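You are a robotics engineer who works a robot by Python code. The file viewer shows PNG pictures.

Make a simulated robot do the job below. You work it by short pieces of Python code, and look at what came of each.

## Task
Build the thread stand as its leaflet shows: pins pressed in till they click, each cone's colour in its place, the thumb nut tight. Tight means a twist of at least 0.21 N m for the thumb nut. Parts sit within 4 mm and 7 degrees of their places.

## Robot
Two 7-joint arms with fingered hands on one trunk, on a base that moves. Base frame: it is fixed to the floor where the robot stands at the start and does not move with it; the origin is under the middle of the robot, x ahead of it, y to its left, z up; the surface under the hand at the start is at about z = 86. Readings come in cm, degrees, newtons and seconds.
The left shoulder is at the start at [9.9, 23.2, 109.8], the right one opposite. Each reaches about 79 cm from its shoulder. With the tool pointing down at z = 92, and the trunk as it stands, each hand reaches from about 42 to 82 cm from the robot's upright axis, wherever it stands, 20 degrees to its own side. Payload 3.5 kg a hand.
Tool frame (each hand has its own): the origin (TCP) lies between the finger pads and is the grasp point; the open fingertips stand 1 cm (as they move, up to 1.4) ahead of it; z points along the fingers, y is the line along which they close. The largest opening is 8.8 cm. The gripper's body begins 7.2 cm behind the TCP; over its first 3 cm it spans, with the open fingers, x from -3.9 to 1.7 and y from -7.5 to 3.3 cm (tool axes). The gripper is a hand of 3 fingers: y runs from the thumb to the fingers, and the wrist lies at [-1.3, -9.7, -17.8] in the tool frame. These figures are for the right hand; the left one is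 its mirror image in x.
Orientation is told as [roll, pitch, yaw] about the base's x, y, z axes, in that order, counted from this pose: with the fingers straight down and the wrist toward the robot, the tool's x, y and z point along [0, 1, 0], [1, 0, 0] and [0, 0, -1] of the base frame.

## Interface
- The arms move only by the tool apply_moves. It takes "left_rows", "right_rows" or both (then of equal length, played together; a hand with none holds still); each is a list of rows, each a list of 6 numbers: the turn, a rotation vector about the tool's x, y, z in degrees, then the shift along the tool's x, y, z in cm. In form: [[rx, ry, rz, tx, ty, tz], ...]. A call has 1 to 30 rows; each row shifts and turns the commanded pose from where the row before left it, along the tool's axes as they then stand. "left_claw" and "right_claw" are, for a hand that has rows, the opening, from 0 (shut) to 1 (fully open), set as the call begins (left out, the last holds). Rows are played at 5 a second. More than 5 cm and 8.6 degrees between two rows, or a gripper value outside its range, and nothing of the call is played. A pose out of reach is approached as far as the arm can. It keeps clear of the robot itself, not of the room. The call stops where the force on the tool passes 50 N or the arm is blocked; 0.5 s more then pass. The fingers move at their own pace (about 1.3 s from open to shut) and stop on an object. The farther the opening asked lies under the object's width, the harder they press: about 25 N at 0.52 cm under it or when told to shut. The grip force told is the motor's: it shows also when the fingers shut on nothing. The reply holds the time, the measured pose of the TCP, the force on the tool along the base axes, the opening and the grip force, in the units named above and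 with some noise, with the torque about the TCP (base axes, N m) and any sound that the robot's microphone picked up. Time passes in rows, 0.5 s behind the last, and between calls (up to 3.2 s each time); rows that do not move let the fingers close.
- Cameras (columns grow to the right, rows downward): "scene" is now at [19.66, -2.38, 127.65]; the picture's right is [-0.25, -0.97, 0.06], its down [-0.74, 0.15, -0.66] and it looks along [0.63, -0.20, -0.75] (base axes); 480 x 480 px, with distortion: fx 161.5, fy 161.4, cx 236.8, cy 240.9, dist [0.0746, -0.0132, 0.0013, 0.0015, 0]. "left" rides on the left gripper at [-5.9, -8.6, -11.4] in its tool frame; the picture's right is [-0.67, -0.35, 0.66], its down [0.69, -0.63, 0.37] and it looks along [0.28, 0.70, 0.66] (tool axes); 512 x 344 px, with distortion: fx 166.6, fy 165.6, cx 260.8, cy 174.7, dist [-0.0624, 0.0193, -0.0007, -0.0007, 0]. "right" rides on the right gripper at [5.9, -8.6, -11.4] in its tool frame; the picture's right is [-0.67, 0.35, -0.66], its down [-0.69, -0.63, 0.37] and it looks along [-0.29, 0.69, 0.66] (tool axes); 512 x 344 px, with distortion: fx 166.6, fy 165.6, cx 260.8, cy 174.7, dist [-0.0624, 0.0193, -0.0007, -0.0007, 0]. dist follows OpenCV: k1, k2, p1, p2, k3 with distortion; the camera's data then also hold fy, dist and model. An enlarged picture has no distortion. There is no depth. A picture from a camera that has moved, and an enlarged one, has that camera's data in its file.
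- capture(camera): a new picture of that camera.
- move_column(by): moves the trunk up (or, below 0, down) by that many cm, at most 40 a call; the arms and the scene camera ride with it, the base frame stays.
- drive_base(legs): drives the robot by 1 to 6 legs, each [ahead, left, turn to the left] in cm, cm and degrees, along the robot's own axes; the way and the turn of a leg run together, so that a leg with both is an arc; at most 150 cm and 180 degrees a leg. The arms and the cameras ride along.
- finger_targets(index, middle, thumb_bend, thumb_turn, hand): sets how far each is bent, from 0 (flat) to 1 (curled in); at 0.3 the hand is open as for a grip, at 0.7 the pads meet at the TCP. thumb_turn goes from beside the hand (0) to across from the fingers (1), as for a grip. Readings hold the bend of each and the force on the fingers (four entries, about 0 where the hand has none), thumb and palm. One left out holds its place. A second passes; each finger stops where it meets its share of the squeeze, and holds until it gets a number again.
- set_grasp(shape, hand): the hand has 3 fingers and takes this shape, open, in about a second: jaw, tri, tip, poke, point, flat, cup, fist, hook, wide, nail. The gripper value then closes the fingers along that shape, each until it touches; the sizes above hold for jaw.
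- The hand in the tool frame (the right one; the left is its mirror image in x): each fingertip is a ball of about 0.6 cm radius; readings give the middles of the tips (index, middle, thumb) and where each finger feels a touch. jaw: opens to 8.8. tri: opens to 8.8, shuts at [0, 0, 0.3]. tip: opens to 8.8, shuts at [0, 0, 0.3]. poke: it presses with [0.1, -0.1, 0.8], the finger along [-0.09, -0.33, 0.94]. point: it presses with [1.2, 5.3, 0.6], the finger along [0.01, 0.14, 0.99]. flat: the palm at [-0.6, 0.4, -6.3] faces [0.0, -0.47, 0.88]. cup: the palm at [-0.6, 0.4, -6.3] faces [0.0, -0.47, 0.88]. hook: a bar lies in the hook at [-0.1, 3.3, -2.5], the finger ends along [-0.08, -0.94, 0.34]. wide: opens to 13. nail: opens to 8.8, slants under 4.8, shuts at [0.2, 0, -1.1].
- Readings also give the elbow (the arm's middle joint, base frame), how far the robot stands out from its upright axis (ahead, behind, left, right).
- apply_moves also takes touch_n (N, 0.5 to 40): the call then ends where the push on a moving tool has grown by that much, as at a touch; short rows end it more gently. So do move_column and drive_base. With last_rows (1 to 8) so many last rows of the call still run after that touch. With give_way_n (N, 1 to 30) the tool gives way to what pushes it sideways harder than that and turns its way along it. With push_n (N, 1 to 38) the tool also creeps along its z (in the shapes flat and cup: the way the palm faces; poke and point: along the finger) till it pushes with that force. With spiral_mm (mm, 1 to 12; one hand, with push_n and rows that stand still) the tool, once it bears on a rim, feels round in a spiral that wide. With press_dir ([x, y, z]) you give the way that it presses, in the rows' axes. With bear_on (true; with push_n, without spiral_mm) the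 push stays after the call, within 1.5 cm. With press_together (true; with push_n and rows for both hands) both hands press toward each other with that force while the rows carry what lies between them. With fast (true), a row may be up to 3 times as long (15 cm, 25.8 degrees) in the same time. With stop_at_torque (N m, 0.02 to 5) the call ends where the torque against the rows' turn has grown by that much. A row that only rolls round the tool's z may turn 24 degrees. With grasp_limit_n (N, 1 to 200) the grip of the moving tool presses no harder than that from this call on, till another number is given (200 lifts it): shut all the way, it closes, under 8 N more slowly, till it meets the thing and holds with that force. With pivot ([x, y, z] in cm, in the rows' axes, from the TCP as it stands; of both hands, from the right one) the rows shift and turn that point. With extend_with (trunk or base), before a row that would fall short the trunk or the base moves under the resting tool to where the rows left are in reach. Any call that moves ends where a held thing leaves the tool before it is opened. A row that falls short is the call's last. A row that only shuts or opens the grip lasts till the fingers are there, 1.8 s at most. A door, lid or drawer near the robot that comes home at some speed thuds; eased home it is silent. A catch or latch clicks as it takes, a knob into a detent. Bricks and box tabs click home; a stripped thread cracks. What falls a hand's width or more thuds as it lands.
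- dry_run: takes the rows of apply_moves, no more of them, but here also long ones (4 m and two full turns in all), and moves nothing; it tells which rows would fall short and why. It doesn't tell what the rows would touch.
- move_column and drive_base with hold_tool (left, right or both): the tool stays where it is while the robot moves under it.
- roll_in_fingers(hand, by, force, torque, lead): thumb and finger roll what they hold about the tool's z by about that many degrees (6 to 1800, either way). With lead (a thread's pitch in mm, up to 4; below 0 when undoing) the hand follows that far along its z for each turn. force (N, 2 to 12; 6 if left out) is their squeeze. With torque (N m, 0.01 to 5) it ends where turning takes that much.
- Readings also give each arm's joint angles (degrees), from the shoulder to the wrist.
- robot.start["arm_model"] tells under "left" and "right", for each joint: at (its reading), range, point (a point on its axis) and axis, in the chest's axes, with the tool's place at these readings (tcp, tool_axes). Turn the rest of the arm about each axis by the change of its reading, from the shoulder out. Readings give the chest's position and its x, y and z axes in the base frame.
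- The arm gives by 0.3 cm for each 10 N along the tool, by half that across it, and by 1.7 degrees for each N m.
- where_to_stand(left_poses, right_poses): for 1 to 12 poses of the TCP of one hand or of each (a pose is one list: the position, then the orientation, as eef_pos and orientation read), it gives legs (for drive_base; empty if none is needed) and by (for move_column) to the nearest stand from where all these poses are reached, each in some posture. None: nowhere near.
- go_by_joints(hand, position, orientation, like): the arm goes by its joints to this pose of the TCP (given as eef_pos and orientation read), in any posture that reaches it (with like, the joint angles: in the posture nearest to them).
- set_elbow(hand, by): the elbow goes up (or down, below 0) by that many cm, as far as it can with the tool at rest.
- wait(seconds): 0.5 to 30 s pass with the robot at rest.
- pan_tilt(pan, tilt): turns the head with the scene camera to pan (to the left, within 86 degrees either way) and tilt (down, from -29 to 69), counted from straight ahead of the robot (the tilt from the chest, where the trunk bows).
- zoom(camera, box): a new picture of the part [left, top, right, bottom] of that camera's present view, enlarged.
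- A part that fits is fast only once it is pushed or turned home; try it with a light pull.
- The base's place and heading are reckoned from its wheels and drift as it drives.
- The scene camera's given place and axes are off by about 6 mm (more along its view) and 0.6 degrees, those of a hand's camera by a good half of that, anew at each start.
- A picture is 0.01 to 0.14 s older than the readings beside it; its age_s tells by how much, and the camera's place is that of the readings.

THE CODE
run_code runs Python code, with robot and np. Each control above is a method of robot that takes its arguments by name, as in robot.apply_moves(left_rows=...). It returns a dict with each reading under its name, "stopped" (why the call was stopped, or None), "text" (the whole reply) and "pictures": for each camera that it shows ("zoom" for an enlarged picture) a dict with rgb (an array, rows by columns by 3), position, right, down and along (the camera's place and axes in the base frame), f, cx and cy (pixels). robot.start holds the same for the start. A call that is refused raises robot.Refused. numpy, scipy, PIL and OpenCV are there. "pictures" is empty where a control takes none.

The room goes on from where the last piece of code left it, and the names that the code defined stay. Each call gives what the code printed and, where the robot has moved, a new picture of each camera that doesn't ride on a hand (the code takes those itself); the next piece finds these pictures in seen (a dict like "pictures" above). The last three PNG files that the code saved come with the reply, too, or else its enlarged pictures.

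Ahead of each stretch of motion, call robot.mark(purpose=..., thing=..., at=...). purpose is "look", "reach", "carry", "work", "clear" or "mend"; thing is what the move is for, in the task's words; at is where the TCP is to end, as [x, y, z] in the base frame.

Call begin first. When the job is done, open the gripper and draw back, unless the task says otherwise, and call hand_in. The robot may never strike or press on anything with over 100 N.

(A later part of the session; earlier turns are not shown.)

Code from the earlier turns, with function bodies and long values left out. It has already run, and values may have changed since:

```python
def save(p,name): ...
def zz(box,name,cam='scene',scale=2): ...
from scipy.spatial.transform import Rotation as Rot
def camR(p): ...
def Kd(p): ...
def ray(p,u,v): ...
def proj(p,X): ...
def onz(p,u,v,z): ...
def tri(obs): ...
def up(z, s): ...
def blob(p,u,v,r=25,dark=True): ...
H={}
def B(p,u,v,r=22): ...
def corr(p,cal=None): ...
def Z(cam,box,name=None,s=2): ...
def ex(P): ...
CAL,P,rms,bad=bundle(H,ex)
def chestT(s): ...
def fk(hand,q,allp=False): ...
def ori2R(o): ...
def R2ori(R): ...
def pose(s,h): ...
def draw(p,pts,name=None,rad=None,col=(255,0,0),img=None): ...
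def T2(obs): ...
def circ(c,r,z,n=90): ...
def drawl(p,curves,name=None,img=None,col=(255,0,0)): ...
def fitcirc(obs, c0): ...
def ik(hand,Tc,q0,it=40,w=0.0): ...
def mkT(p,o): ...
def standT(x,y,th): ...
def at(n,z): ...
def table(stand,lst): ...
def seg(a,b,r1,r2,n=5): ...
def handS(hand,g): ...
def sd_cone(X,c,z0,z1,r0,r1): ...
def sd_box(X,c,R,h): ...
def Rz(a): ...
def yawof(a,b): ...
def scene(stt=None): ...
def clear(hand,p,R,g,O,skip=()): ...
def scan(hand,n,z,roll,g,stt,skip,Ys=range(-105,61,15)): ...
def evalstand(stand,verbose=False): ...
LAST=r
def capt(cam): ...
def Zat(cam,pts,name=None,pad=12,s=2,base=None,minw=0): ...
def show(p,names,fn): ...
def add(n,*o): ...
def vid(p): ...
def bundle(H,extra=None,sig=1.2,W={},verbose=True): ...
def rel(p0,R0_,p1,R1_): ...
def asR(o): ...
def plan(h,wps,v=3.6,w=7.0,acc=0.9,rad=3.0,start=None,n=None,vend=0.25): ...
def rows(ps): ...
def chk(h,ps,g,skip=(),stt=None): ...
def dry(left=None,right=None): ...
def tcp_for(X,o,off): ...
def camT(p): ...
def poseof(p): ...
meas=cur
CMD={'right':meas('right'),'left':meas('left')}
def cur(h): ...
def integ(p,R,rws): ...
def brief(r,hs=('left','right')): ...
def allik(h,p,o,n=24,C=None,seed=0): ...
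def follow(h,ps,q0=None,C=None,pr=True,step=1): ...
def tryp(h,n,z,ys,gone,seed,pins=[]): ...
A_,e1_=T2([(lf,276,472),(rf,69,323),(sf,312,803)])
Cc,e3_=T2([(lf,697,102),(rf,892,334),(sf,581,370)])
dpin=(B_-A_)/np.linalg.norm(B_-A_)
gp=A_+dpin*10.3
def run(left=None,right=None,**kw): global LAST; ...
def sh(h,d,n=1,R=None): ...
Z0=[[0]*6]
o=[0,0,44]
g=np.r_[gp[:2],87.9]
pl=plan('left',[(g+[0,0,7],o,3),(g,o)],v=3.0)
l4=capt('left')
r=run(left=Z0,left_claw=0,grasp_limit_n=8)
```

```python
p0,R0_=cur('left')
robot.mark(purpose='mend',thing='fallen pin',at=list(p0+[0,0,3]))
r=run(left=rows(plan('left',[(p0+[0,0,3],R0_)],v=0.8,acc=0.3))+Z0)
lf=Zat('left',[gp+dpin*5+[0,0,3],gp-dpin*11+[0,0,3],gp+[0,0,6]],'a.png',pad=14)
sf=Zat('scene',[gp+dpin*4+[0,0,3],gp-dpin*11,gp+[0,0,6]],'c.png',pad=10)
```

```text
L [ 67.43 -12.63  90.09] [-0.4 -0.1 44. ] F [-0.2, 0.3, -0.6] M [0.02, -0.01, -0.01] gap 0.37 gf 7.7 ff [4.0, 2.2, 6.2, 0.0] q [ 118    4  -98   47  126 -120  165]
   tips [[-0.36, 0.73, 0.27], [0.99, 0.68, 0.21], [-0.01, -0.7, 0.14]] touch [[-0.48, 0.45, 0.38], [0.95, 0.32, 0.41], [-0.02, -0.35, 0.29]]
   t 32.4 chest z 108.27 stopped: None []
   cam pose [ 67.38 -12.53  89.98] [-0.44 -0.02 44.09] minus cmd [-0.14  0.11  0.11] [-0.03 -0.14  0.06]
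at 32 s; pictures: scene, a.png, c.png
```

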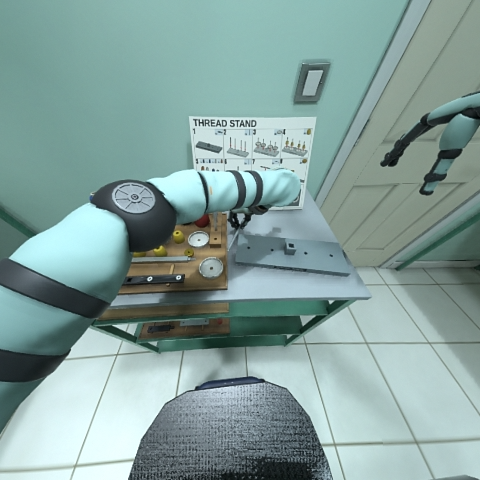

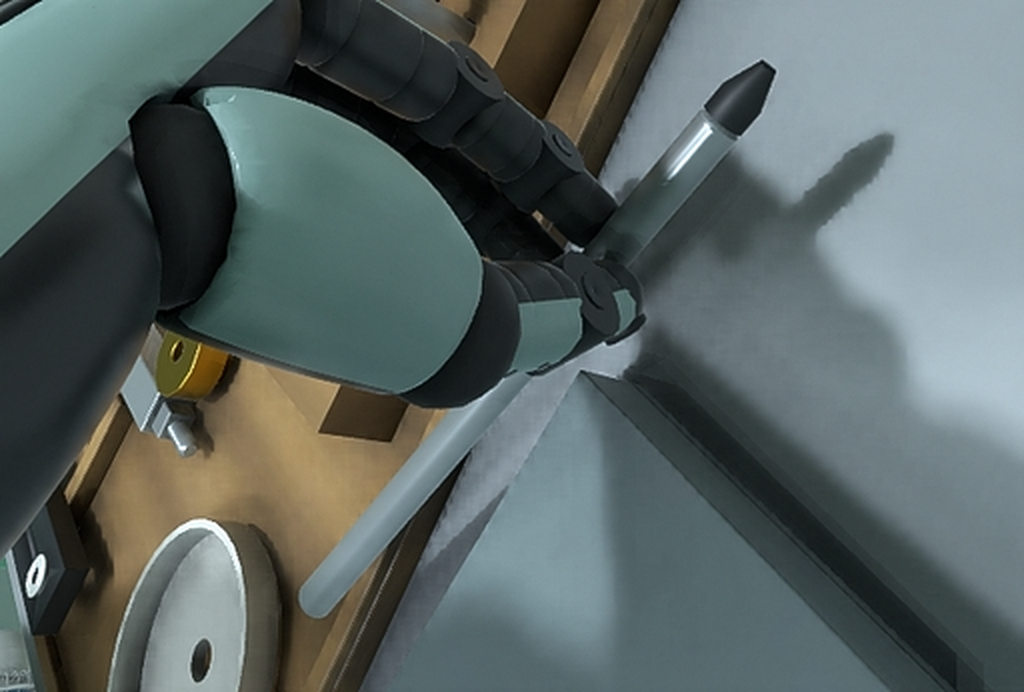

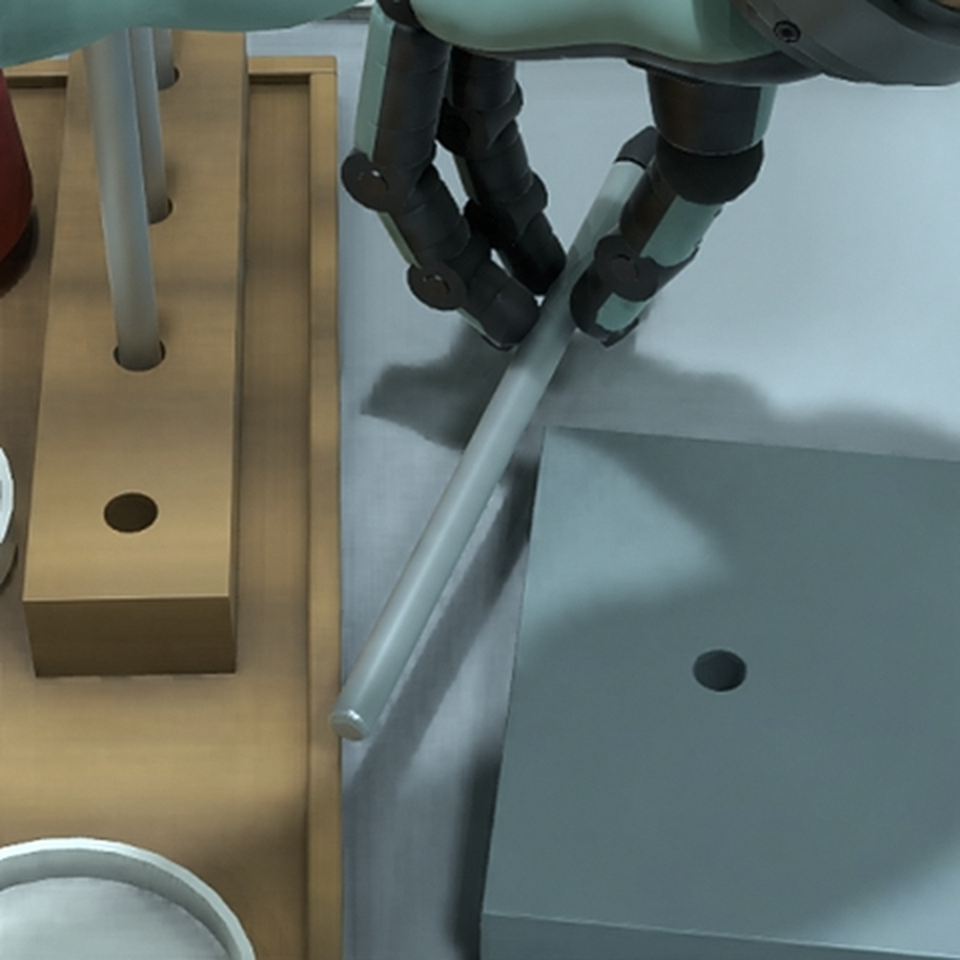

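```python
A2,e1_=T2([(lf,314,604),(sf,348,724)]); C2,e3_=T2([(lf,719,120),(sf,634,161)])
pm,Rm=poseof(lf)
print(A2,e1_,C2,e3_,np.linalg.norm(A2-C2)); print('in tool',Rm.T@(A2-pm),Rm.T@(C2-pm))
print('before',Rm.T@(A_-np.array([67.53,-12.63,86.89])),Rm.T@(Cc-np.array([67.53,-12.63,86.89])))
l5=capt('left'); print(poseof(l5)[0],pm,l5['age_s'])
lf2=Zat('left',[gp+dpin*5+[0,0,3],gp-dpin*11+[0,0,3],gp+[0,0,6]],'a.png',pad=14)
sf2=Zat('scene',[gp+dpin*4+[0,0,3],gp-dpin*11,gp+[0,0,6]],'c.png',pad=10)
```

```text
[59.75 -5.77 88.73] [0.07, 0.07] [ 70.02 -14.96  90.12] [0.05, 0.05] 13.85342572553287
in tool [10.17 -0.77  1.17] [-3.59  0.21 -0.11]
before [10.27 -0.62 -0.85] [-3.44  0.07  0.33]
[ 67.38 -12.53  89.98] [ 67.38 -12.53  89.98] 0.022
at 32 s; pictures: a.png, c.png
```

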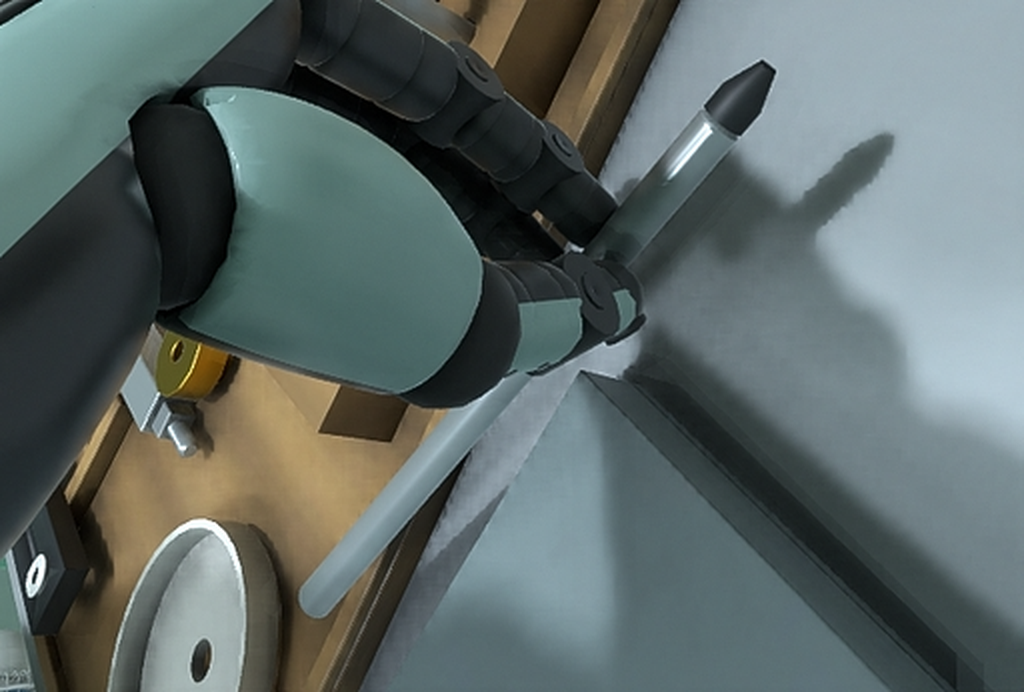

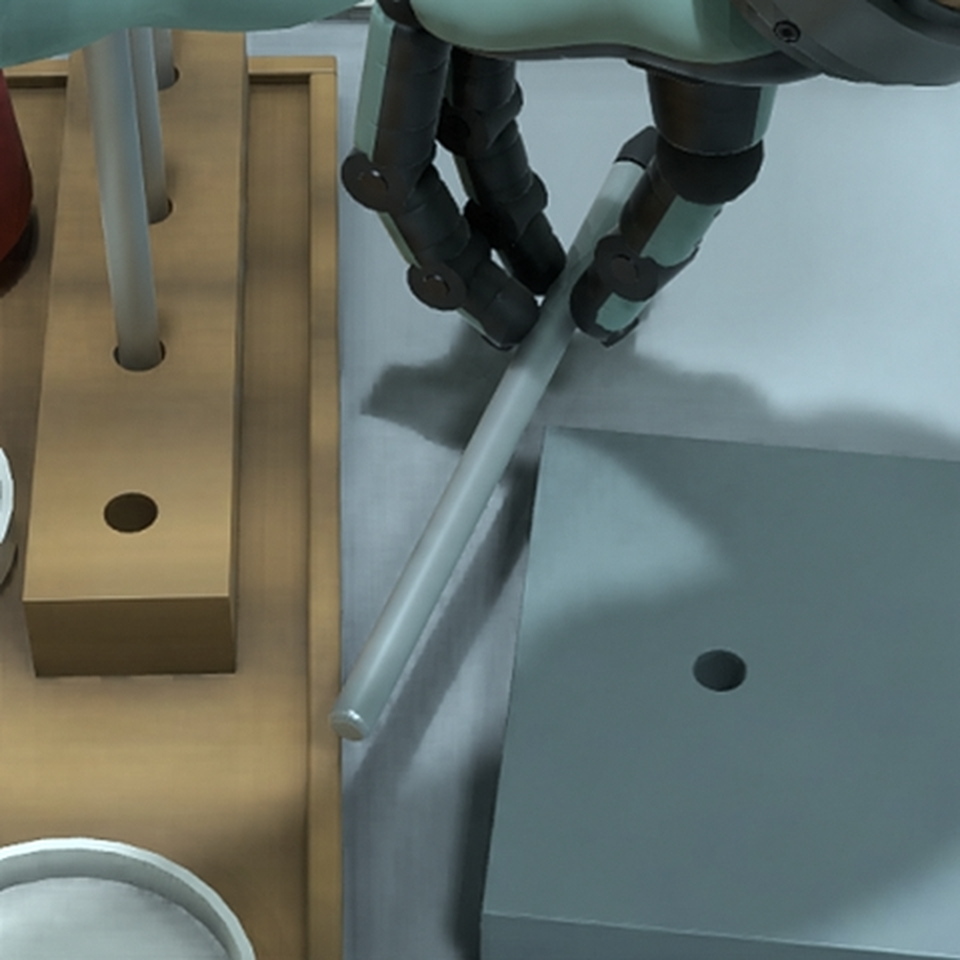

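```python
def held_clear(ps,sp,skip=(),stt=None):
    O=scene(stt); yb=yawof(P['h4'],P['h1'])-90
    O['plate']=lambda X:sd_box(X,np.r_[P['sock'][:2],P['h2'][2]-1],Rz(yb),np.array([5.5,15.8,1]))
    O['tray']=lambda X:X[:,2]-87.2
    out=[]
    for i,(p,R) in enumerate(ps):
        X=p+sp[:,:3]@R.T; out.append(min((round(float((f(X)-sp[:,3]).min()),1),n,i) for n,f in O.items() if n not in skip))
    return out
def align(R,d,target=(0,0,-1)):
    a=R@np.array(d,float); a/=np.linalg.norm(a); b=np.array(target,float); v=np.cross(a,b)
    return Rot.from_rotvec(v/max(np.linalg.norm(v),1e-9)*np.arccos(np.clip(a@b,-1,1))).as_matrix()@R
foot=np.array([10.2,-0.75,0.75]); top=np.array([-4.8,0.3,0.0])
Rh=align(ori2R([-90,0,-12]),foot-top); hov=tcp_for(P['h1']+[0,0,1.2],Rh,foot); print(hov,R2ori(Rh))
p0,R0_=cur('left')
pl=plan('left',[(p0+[-1.5,0,5.5],[-12,0,38],3),(np.r_[hov[:2]+[3,0],100.3],[-50,0,14],4),(hov+[0,0,1.3],Rh,1.2),(hov,Rh)],v=2.6,w=6,acc=.6)
sp=np.array(seg([10.2,-.77,1.3],[-4.8,.3,-.2],.4,.4,12))
print(len(pl),chk('left',pl,1),held_clear(pl,sp)); dry(left=pl)
```

```text
[ 59.24 -12.09  99.7 ] [-87.14  -4.   -12.1 ]
24 ((3.1, 'p2', 23), 4) [(0.8, 'plate', 0), (1.1, 'rimR', 1), (1.6, 'rimR', 2), (2.4, 'rimR', 3), (3.2, 'rimR', 4), (3.7, 'rimR', 5), (3.9, 'rimR', 6), (3.9, 'block', 7), (3.8, 'block', 8), (3.7, 'block', 9), (3.7, 'block', 10), (3.5, 'plate', 11), (3.2, 'plate', 12), (2.9, 'plate', 13), (2.6, 'plate', 14), (2.3, 'plate', 15), (2.1, 'plate', 16), (2.0, 'plate', 17), (1.9, 'plate', 18), (1.9, 'plate', 19), (2.0, 'plate', 20), (1.8, 'plate', 21), (1.3, 'plate', 22), (0.8, 'plate', 23)]
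23 left hand would fall short: row 10, 11, 12, 13, 14, 15, 16, 17, 18, 19, 20, 21, 22, 23 (row 10: the arm would meet the robot's body; short by 0.8 cm and 5.0 degrees; another posture of the arm reaches the last pose; with extend_with the robot looks for a place from which the rows are in reach)
left fingertips at the last pose, as now bent (base frame): [[59.8, -12.5, 100.4], [59.9, -12.5, 99.0], [58.3, -12.1, 99.9]]
at 32 s; pictures: scene
```

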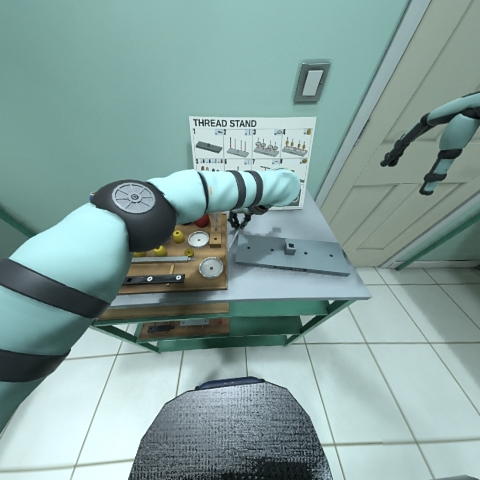

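```python
def dtext(left=None,right=None):
    a={}
    if left is not None: a['left_rows']=rows(left)
    if right is not None: a['right_rows']=rows(right)
    n=max(len(x) for x in a.values())
    for k in a: a[k]=a[k]+[[0]*6]*(n-len(a[k]))
    return robot.dry_run(**a)['text'].split('\n')[0][:260]
cands={}
for y1,r1_,y2,r2_,yf in [(20,-3,-5,-35,-20),(10,-3,-15,-35,-20),(10,-3,-20,-35,-26),(0,0,-26,-30,-30),(10,-3,-15,-35,-10)]:
    Rh=align(ori2R([-90,0,yf]),foot-top); hov=tcp_for(P['h1']+[0,0,1.2],Rh,foot)
    pl=plan('left',[(np.r_[63.5,-12.5,95],[r1_,0,y1],3),(np.r_[hov[:2]+[1,0],99.5],[r2_,0,y2],4),(hov+[0,0,1.3],Rh,1.2),(hov,Rh)],v=2.8,w=7,acc=.7)
    cands[(y1,y2,yf)]=pl
    print((y1,y2,yf),len(pl),min(held_clear(pl,sp)[1:-1]),dtext(left=pl) if len(pl)<32 else 'long')
```

```text
(20, -5, -20) 23 (1.1, 'plate', 1) every row is in reach
(10, -15, -20) 24 (1.0, 'plate', 1) every row is in reach
(10, -20, -26) 24 (1.0, 'plate', 1) every row is in reach
(0, -26, -30) 25 (1.0, 'plate', 1) every row is in reach
(10, -15, -10) 23 (1.0, 'plate', 1) every row is in reach
at 32 s; pictures: scene
```

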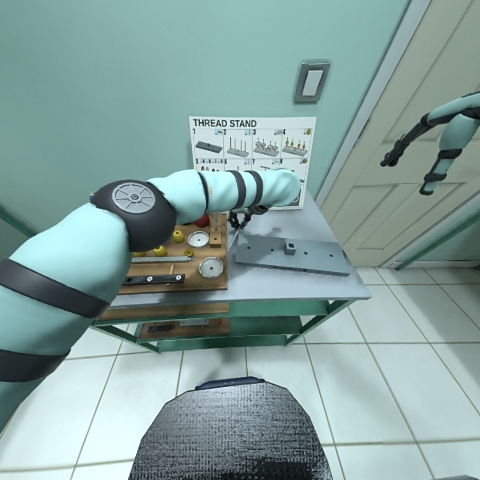

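```python
pl=cands[(10,-15,-20)]
robot.mark(purpose='carry',thing='pin',at=list(pl[-1][0]))
r=run(left=rows(pl)+Z0*2)
def look3(c,up_=3,names='abc',cams=('left','right','scene'),minw=70):
    out=[]
    for cam,nm in zip(cams,names):
        b=capt(cam); u=proj(corr(b),c)
        if not (0<u[0]<b['rgb'].shape[1] and 0<u[1]<b['rgb'].shape[0]): out.append(None); print(cam,'not in view',u); continue
        out.append(Zat(cam,[c,np.array(c)+[0,0,up_]],nm+'.png',pad=8,base=b,minw=minw))
    return out
la,ra,sa=look3(P['h1'],5)
```

```text
L [ 62.16 -12.58  96.97] [-14.2   1.6   0.9] F [-0.3, 0.1, -1.0] M [0.02, -0.06, 0.0] gap 0.0 gf 6.0 ff [0.1, 0.0, 0.1, 0.0] q [116  32 -82  97  96 -98 145]
   tips [[-0.56, 0.58, 0.39], [0.87, 0.26, 0.35], [0.01, -0.54, 0.31]] touch None
   t 34.9 chest z 108.19 stopped: stopped in row 11 (left hand): the held thing left the tool; the commanded pose is now the measured one ['stopped in row 11 (left hand): the held thing left the tool; the commanded pose is now the measured one']
   cam pose [ 62.12 -12.51  96.91] [-14.11   1.63   0.92] minus cmd [ 2.85 -0.41 -2.79] [73.25 -7.43 19.57]
at 35 s; pictures: scene, a.png, b.png, c.png
```

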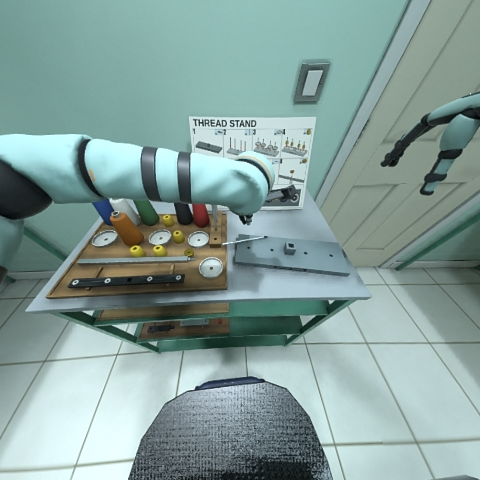

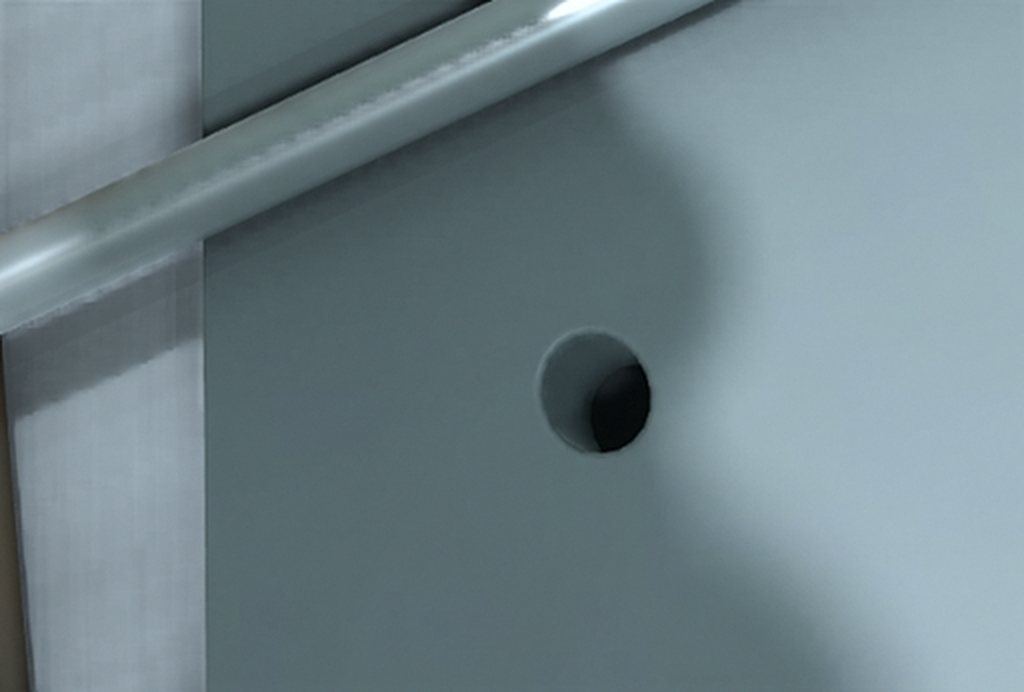

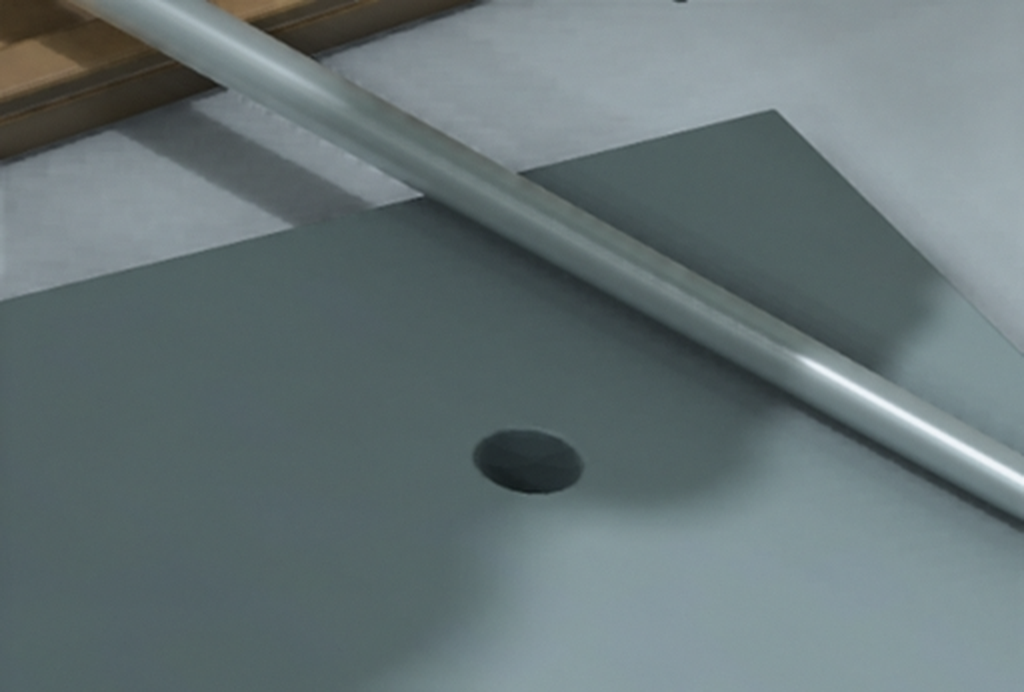

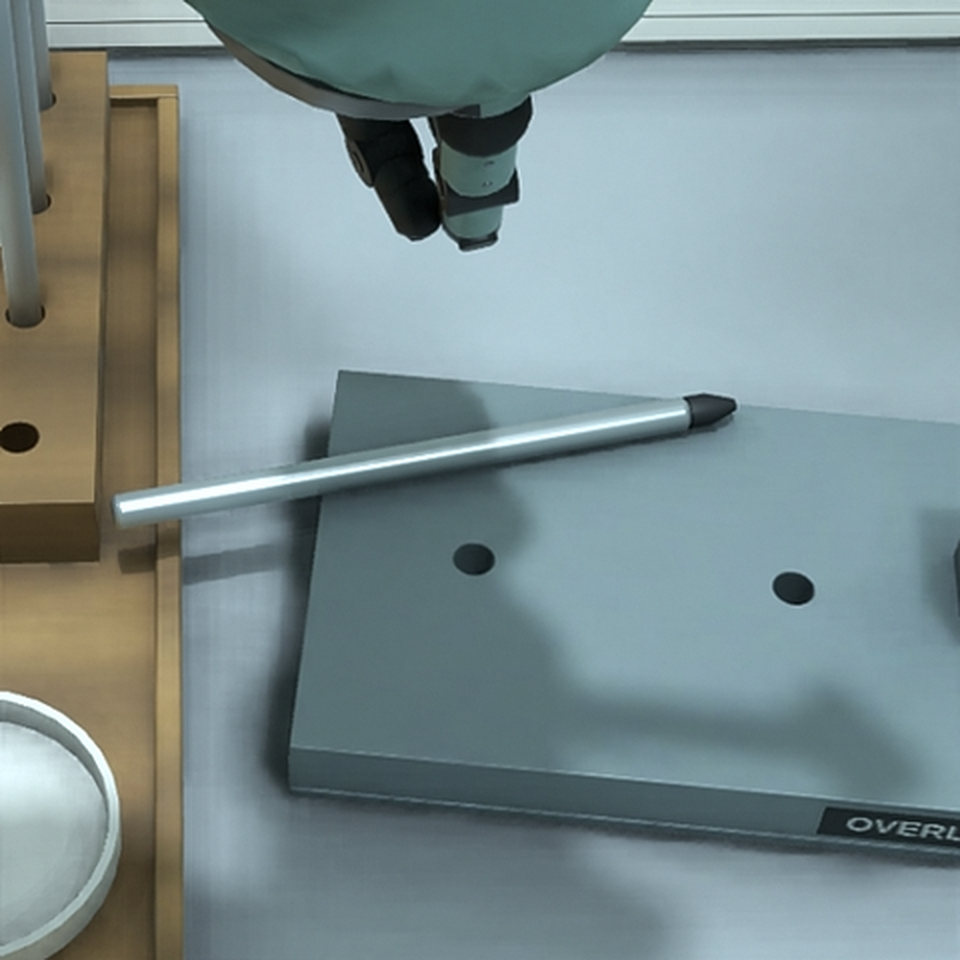

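```python
c=np.array([62,-11.5,88.6])
pts=[c+[0,8.5,0],c+[0,-8.5,0],P['h1'],P['h2']]
lf=Zat('left',pts,pad=8); show(lf,H,'a.png')
rf=Zat('right',pts,pad=8); show(rf,H,'b.png')
sf=Zat('scene',pts,pad=8); show(sf,H,'c.png')
print(poseof(lf)[0],R2ori(poseof(lf)[1]))
```

```text
[ 62.12 -12.51  96.91] [-14.11   1.63   0.92]
at 35 s; pictures: a.png, b.png, c.png
```

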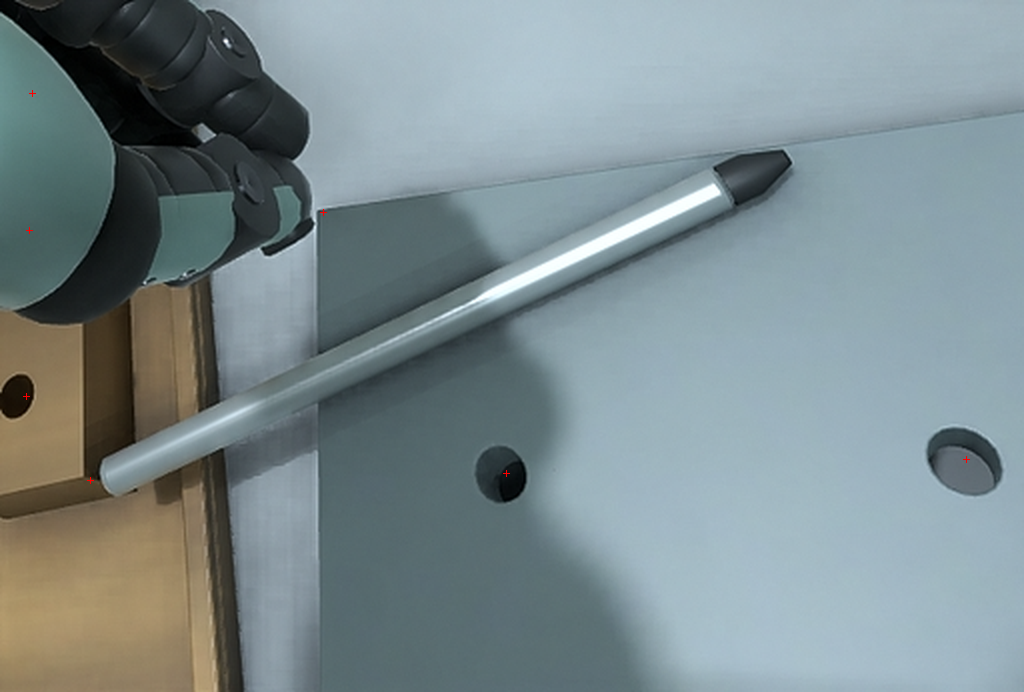

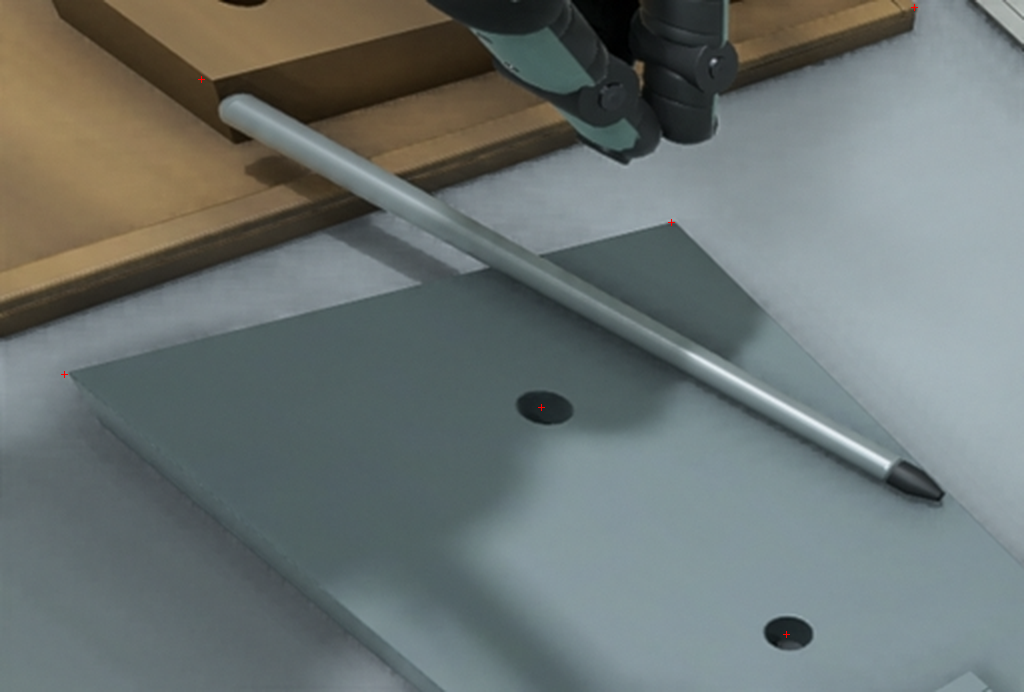

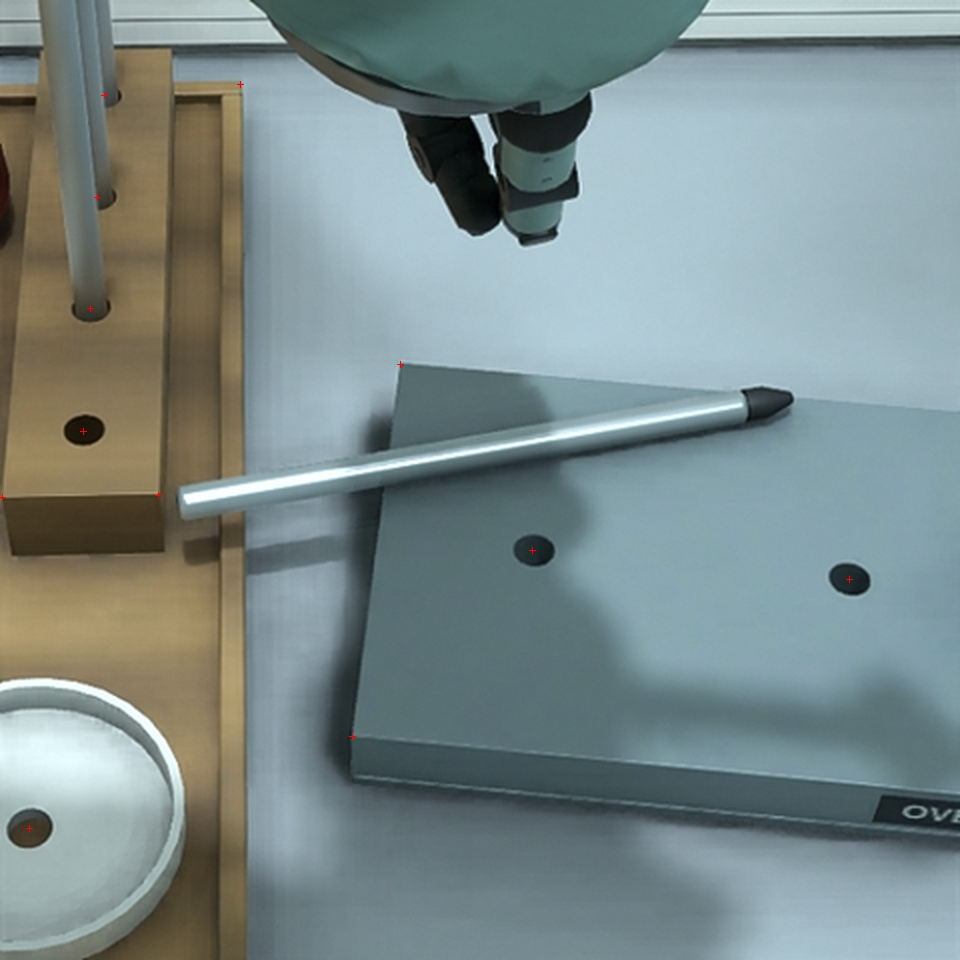

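```python
for n,u,v in [('h1',501,474),('h2',964,461),('p1b',16,396),('cBL',318,211),('blkFR',85,478)]: add(n,lf,u,v)
for n,u,v in [('h1',545,408),('h2',788,633),('cBL',674,221),('cFL',68,372),('blkFR',216,81),('trayBR',915,7)]: add(n,rf,u,v)
for n,u,v in [('h1',533,550),('h2',849,579),('p1b',84,430),('cBL',401,364),('cFL',352,737),('blkFR',160,494),('dishA',30,828)]: add(n,sf,u,v)
Pold=dict(P); CAL,Pn=bundle(H,ex); P.update(Pn)
for k in ('p2t','p4t','h1','h4','sock','blue','dishA','red'): print(k,P[k],P[k]-Pold[k])
A_,e1_=T2([(lf,107,477),(rf,226,106),(sf,180,503)]); B_,e2_=T2([(lf,788,158),(rf,942,495),(sf,793,399)])
print(A_,e1_,B_,e2_,np.linalg.norm(A_-B_),yawof(A_,B_))
dpin=(B_-A_)/np.linalg.norm(B_-A_); gp=A_+dpin*7.3; yw=yawof(A_,B_)+90; o=[0,0,yw]
g=tcp_for(np.r_[gp[:2],P['h1'][2]+2.6],o,[.1,.05,0]); print(gp,g)
pl=plan('left',[(g+[0,0,2],o,1.5),(g,o)],v=1.6,w=4); print(len(pl),chk('left',pl,2.4),dtext(left=pl))
robot.mark(purpose='mend',thing='fallen pin',at=list(g))
r=run(left=rows(pl)+Z0,left_claw=0.3)
```

```text
rms 0.55 stand [ 0.07 -0.03  0.1 ] bad [('cBR', 'scene', 3, array([-3.2,  0.8])), ('mshF', 'scene', 0, array([-2.3, -0.8])), ('blkFR', 'right', 2, array([ 3.5, -0.9]))] 
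cal [[ 0.16 -0.15 -0.12 -0.48  0.06 -0.16]
 [ 0.31 -0.11 -0.03 -0.01 -0.35  0.03]
 [-0.17 -0.01 -0.3   0.13 -0.06 -0.08]] 
sd [[0.1  0.12 0.15 0.09 0.08 0.07]
 [0.1  0.09 0.14 0.1  0.08 0.07]
 [0.12 0.07 0.12 0.08 0.08 0.07]] [0.07 0.06 0.16] 
views [0.03 0.02 0.06 0.03 0.05 0.02]
p2t [ 69.21  -4.67 101.77] [ 0.03  0.02 -0.05]
p4t [ 76.86  -7.07 101.73] [ 0.03  0.02 -0.05]
h1 [ 59.19 -12.3   88.21] [ 0.04  0.02 -0.03]
h4 [ 48.55 -34.27  88.21] [ 0.05  0.04 -0.03]
sock [ 53.84 -23.28  91.17] [ 0.04  0.04 -0.03]
blue [86.08 26.64 98.28] [-0.01 -0.05 -0.06]
dishA [56.51  0.31 87.19] [ 0.05  0.   -0.04]
red [76.06 -1.32 98.26] [ 0.03  0.01 -0.05]
[62.76 -4.95 88.76] [0.09, 0.06, 0.03] [ 61.17 -19.85  88.66] [0.03, 0.06, 0.07] 14.984141278912112 -96.12833021503128
[ 61.99 -12.21  88.71] [ 61.92 -12.31  90.81]
8 ((4.9, 'p2', 23), 0) every row is in reach
L [ 62.18 -12.24  90.86] [ 0.1 -0.2 -6.1] F [-0.1, 0.0, 0.4] M [0.0, -0.02, -0.02] gap 2.58 gf 0.1 ff [0.0, 0.0, 0.0, 0.1] q [ 113   24  -88   91   96 -101  135]
   tips [[-0.48, 1.82, 0.31], [0.93, 1.95, 0.37], [-0.03, -2.0, 0.17]] touch None
   t 36.7 chest z 108.25 stopped: None []
   cam pose [ 62.2  -12.24  90.74] [-0.04 -0.26 -5.95] minus cmd [ 0.28  0.07 -0.07] [-0.06 -0.25  0.18]
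at 37 s; pictures: scene
```

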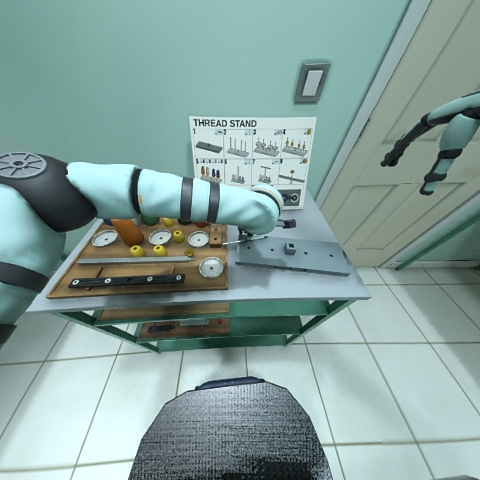

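```python
CMD['left']=meas('left'); p0,R0_=cur('left')
d=np.r_[g[:2]-p0[:2],89.3-p0[2]]
r=run(left=sh('left',d,3)+sh('left',[0,0,-0.9],9)+sh('left',[0,0,0.08]),touch_n=1.8,last_rows=1)
CMD['left']=meas('left')
r=run(left=Z0,left_claw=0,grasp_limit_n=8)
box=[150,90,370,310]
t0=Z('left',box,'a.png'); 
sf=Zat('scene',[A_,B_,gp+[0,0,3]],'c.png',pad=6)
rf=Zat('right',[A_,B_,gp+[0,0,3]],'b.png',pad=6)
```

```text
L [ 61.74 -12.31  89.33] [ 0.1 -0.2 -6.1] F [-0.6, -0.6, 0.9] M [0.02, 0.0, 0.03] gap 2.59 gf 0.1 ff [0.0, 0.0, 0.0, 0.0] q [ 112   23  -89   91   94 -100  136]
   tips [[-0.48, 1.82, 0.31], [0.93, 1.95, 0.37], [-0.03, -2.0, 0.17]] touch None
   t 39.1 chest z 108.25 stopped: None ['a touch in row 7; it went on from row 13']
   cam pose [ 61.88 -12.27  89.26] [-0.02 -0.21 -6.05] minus cmd [-0.04  0.04  0.78] [ 0.02  0.05 -0.1 ]
L [ 61.7  -12.29  89.47] [ 0.1 -0.2 -6.1] F [0.39, -0.05, 0.37] M [-0.01, 0.0, 0.03] gap 0.21 gf 4.8 ff [3.3, 0.5, 3.8, 0.0] q [ 112   23  -89   91   94 -100  136]
   tips [[-0.49, 0.66, 0.36], [0.99, 0.81, 0.32], [-0.05, -0.79, 0.25]] touch [[-0.46, 0.31, 0.54], [1.03, 0.27, 0.52], [0.03, -0.4, 0.49]]
   t 40.6 chest z 108.26 stopped: None []
   cam pose [ 61.74 -12.09  89.31] [-0.06 -0.19 -6.02] minus cmd [-0.15  0.18  0.05] [-0.04  0.01  0.03]
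at 41 s; pictures: scene, a.png, c.png, b.png
```

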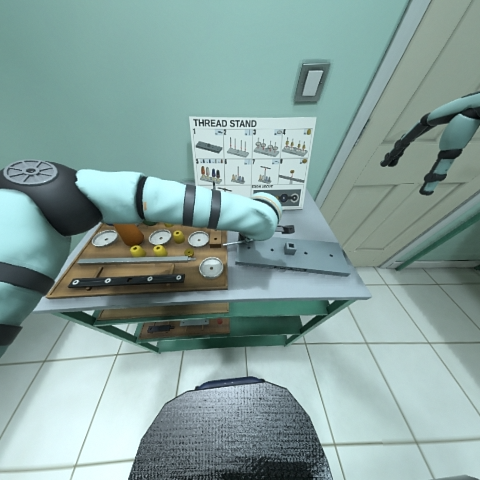

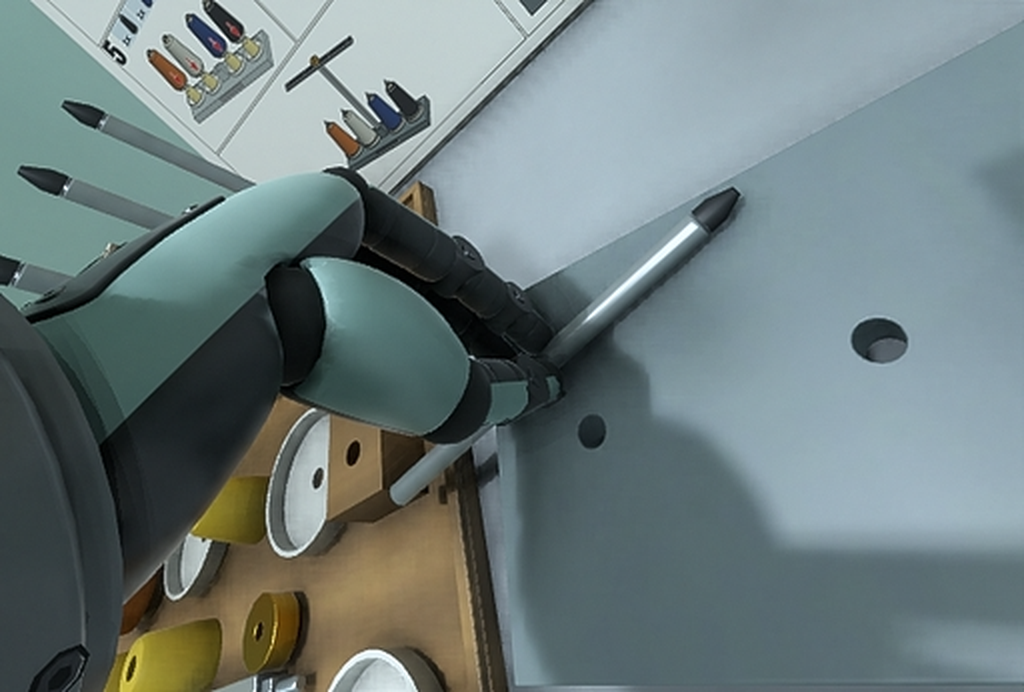

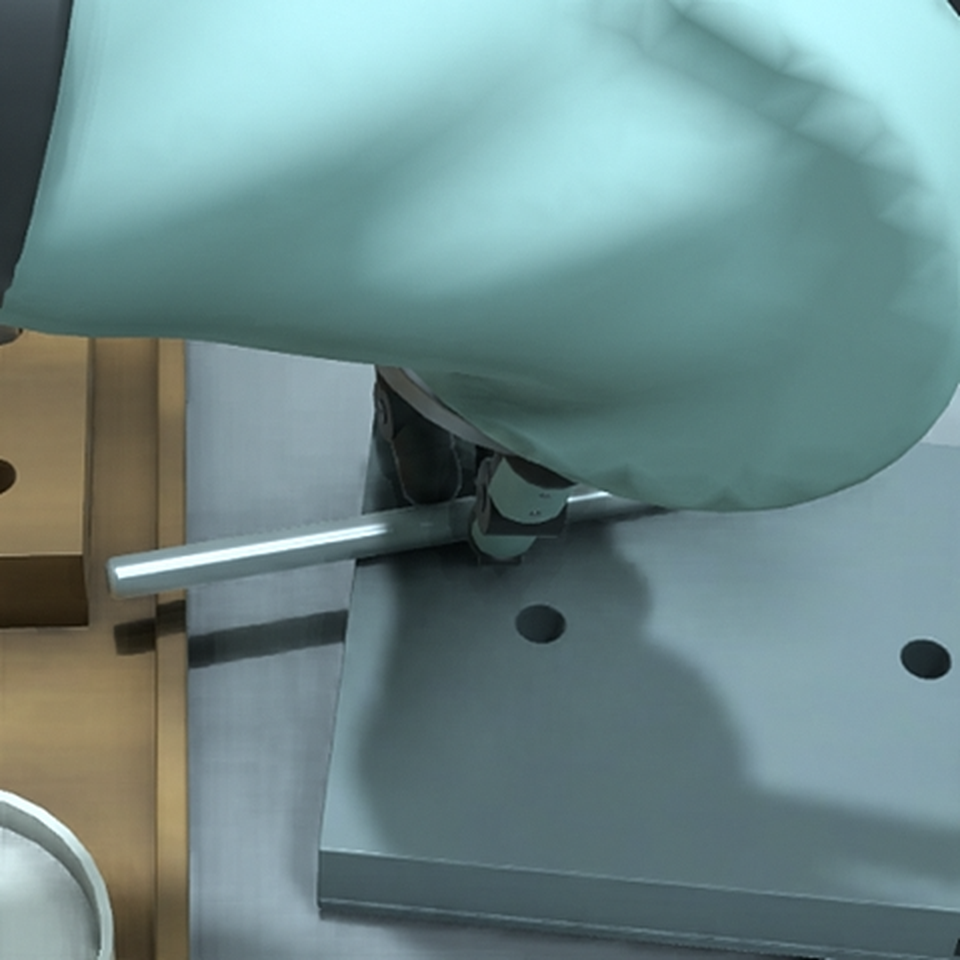

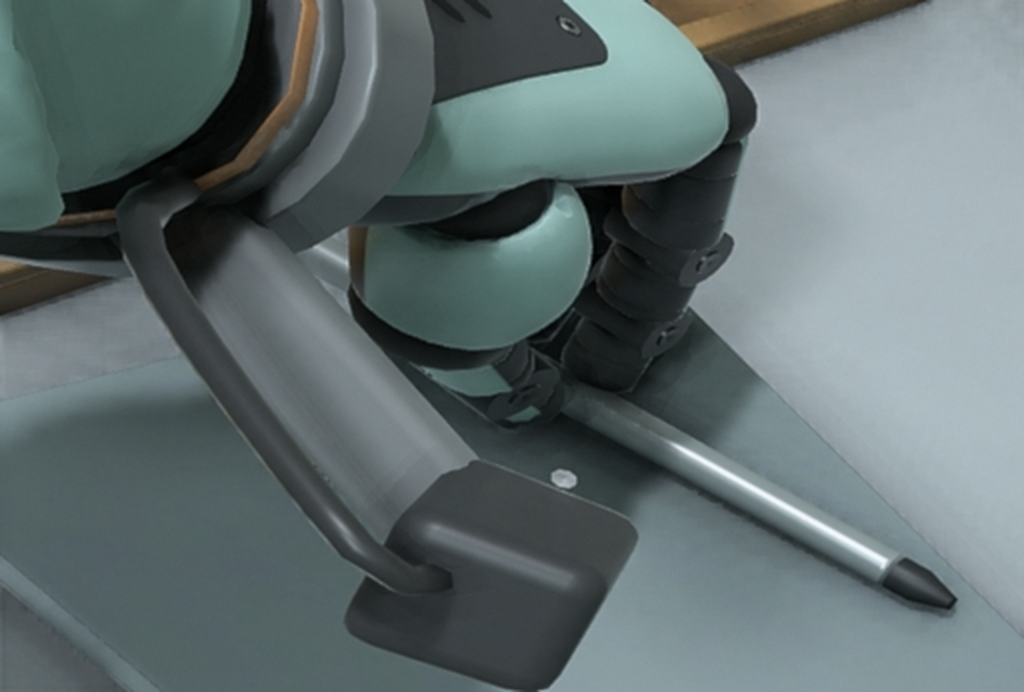

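```python
r=run(left=Z0*4,push_n=5)
t1=Z('left',box,'a.png')
```

```text
L [ 61.71 -12.27  89.46] [ 0.  -0.3 -6. ] F [-0.16, -0.06, 4.14] M [-0.01, 0.02, 0.01] gap 0.1 gf 4.8 ff [4.6, 1.3, 6.0, 0.0] q [ 112   23  -89   91   94 -100  136]
   tips [[-0.65, 0.56, 0.43], [0.97, 0.69, 0.26], [0.0, -0.84, 0.29]] touch [[-0.62, 0.29, 0.51], [1.08, 0.23, 0.5], [0.0, -0.39, 0.56]]
   t 41.6 chest z 108.23 stopped: None []
   cam pose [ 61.75 -12.07  89.3 ] [-0.1  -0.26 -5.98] minus cmd [-0.13  0.19  0.04] [-0.09 -0.04  0.07]
at 42 s; pictures: scene, a.png
```

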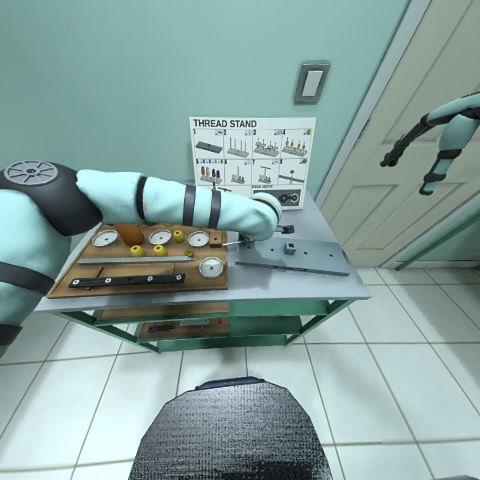

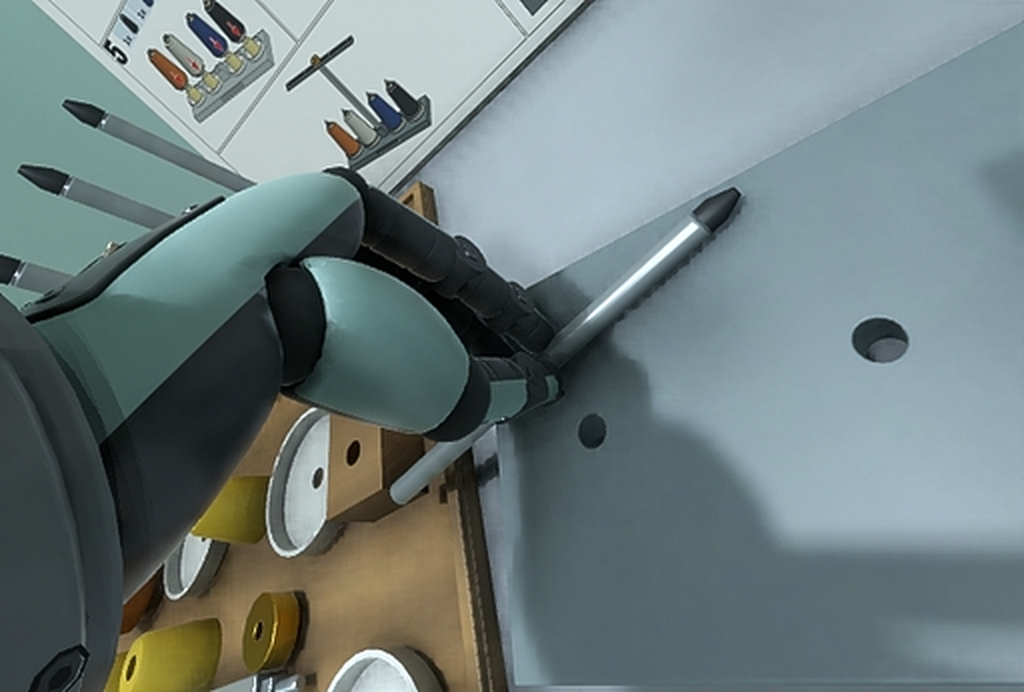

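```python
def ends(p):
    g=p['rgb'].astype(float).mean(2); return g
r=run(left=sh('left',[0,0,0.7],3))
seq=[(r['clock'],Z('left',box))]
r=robot.wait(seconds=1.5); LAST=r; brief(r,['left']); seq.append((r['clock'],Z('left',box)))
for (t,p),n in zip(seq,'ab'): save(p,n+'.png')
sf=Zat('scene',[A_,B_,gp+[0,0,3]],'c.png',pad=6)
for t,p in [(0,t1)]+seq:
    g_=p['rgb'].astype(float).mean(2)[140:280,660:800]; m=g_<75; ys,xs=np.nonzero(m); print(t,m.sum(),xs.mean()+660,ys.mean()+140)
```

```text
L [ 61.77 -12.26  89.88] [ 0.1 -0.2 -6. ] F [-0.3, -0.7, -0.4] M [0.01, 0.03, 0.01] gap 0.05 gf 7.0 ff [0.0, 0.1, 0.0, 0.0] q [ 113   24  -88   91   94 -100  136]
   tips [[-0.45, 0.4, 0.28], [0.99, 0.45, 0.22], [0.09, -0.42, 0.12]] touch None
   t 42.7 chest z 108.18 stopped: None []
   cam pose [ 61.84 -12.19  89.62] [ 0.01 -0.17 -6.05] minus cmd [ 0.09 -0.12 -0.38] [ 0.12  0.07 -0.07]
L [ 61.76 -12.26  89.89] [ 0.1 -0.2 -6.1] F [0.22, 0.17, 0.23] M [-0.01, -0.02, 0.01] gap 0.0 gf 8.0 ff [0.0, 0.0, 0.0, 0.1] q [ 113   24  -88   91   94 -100  136]
   tips [[-0.47, 0.33, 0.38], [0.98, 0.44, 0.18], [0.06, -0.26, 0.13]] touch None
   t 44.2 chest z 108.18 stopped: None []
0 1716 709.2389277389277 225.90850815850814
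42.7 1629 725.4714548802947 235.46040515653777
44.2 1730 725.8982658959537 235.764161849711
at 44 s; pictures: scene, a.png, b.png, c.png
```

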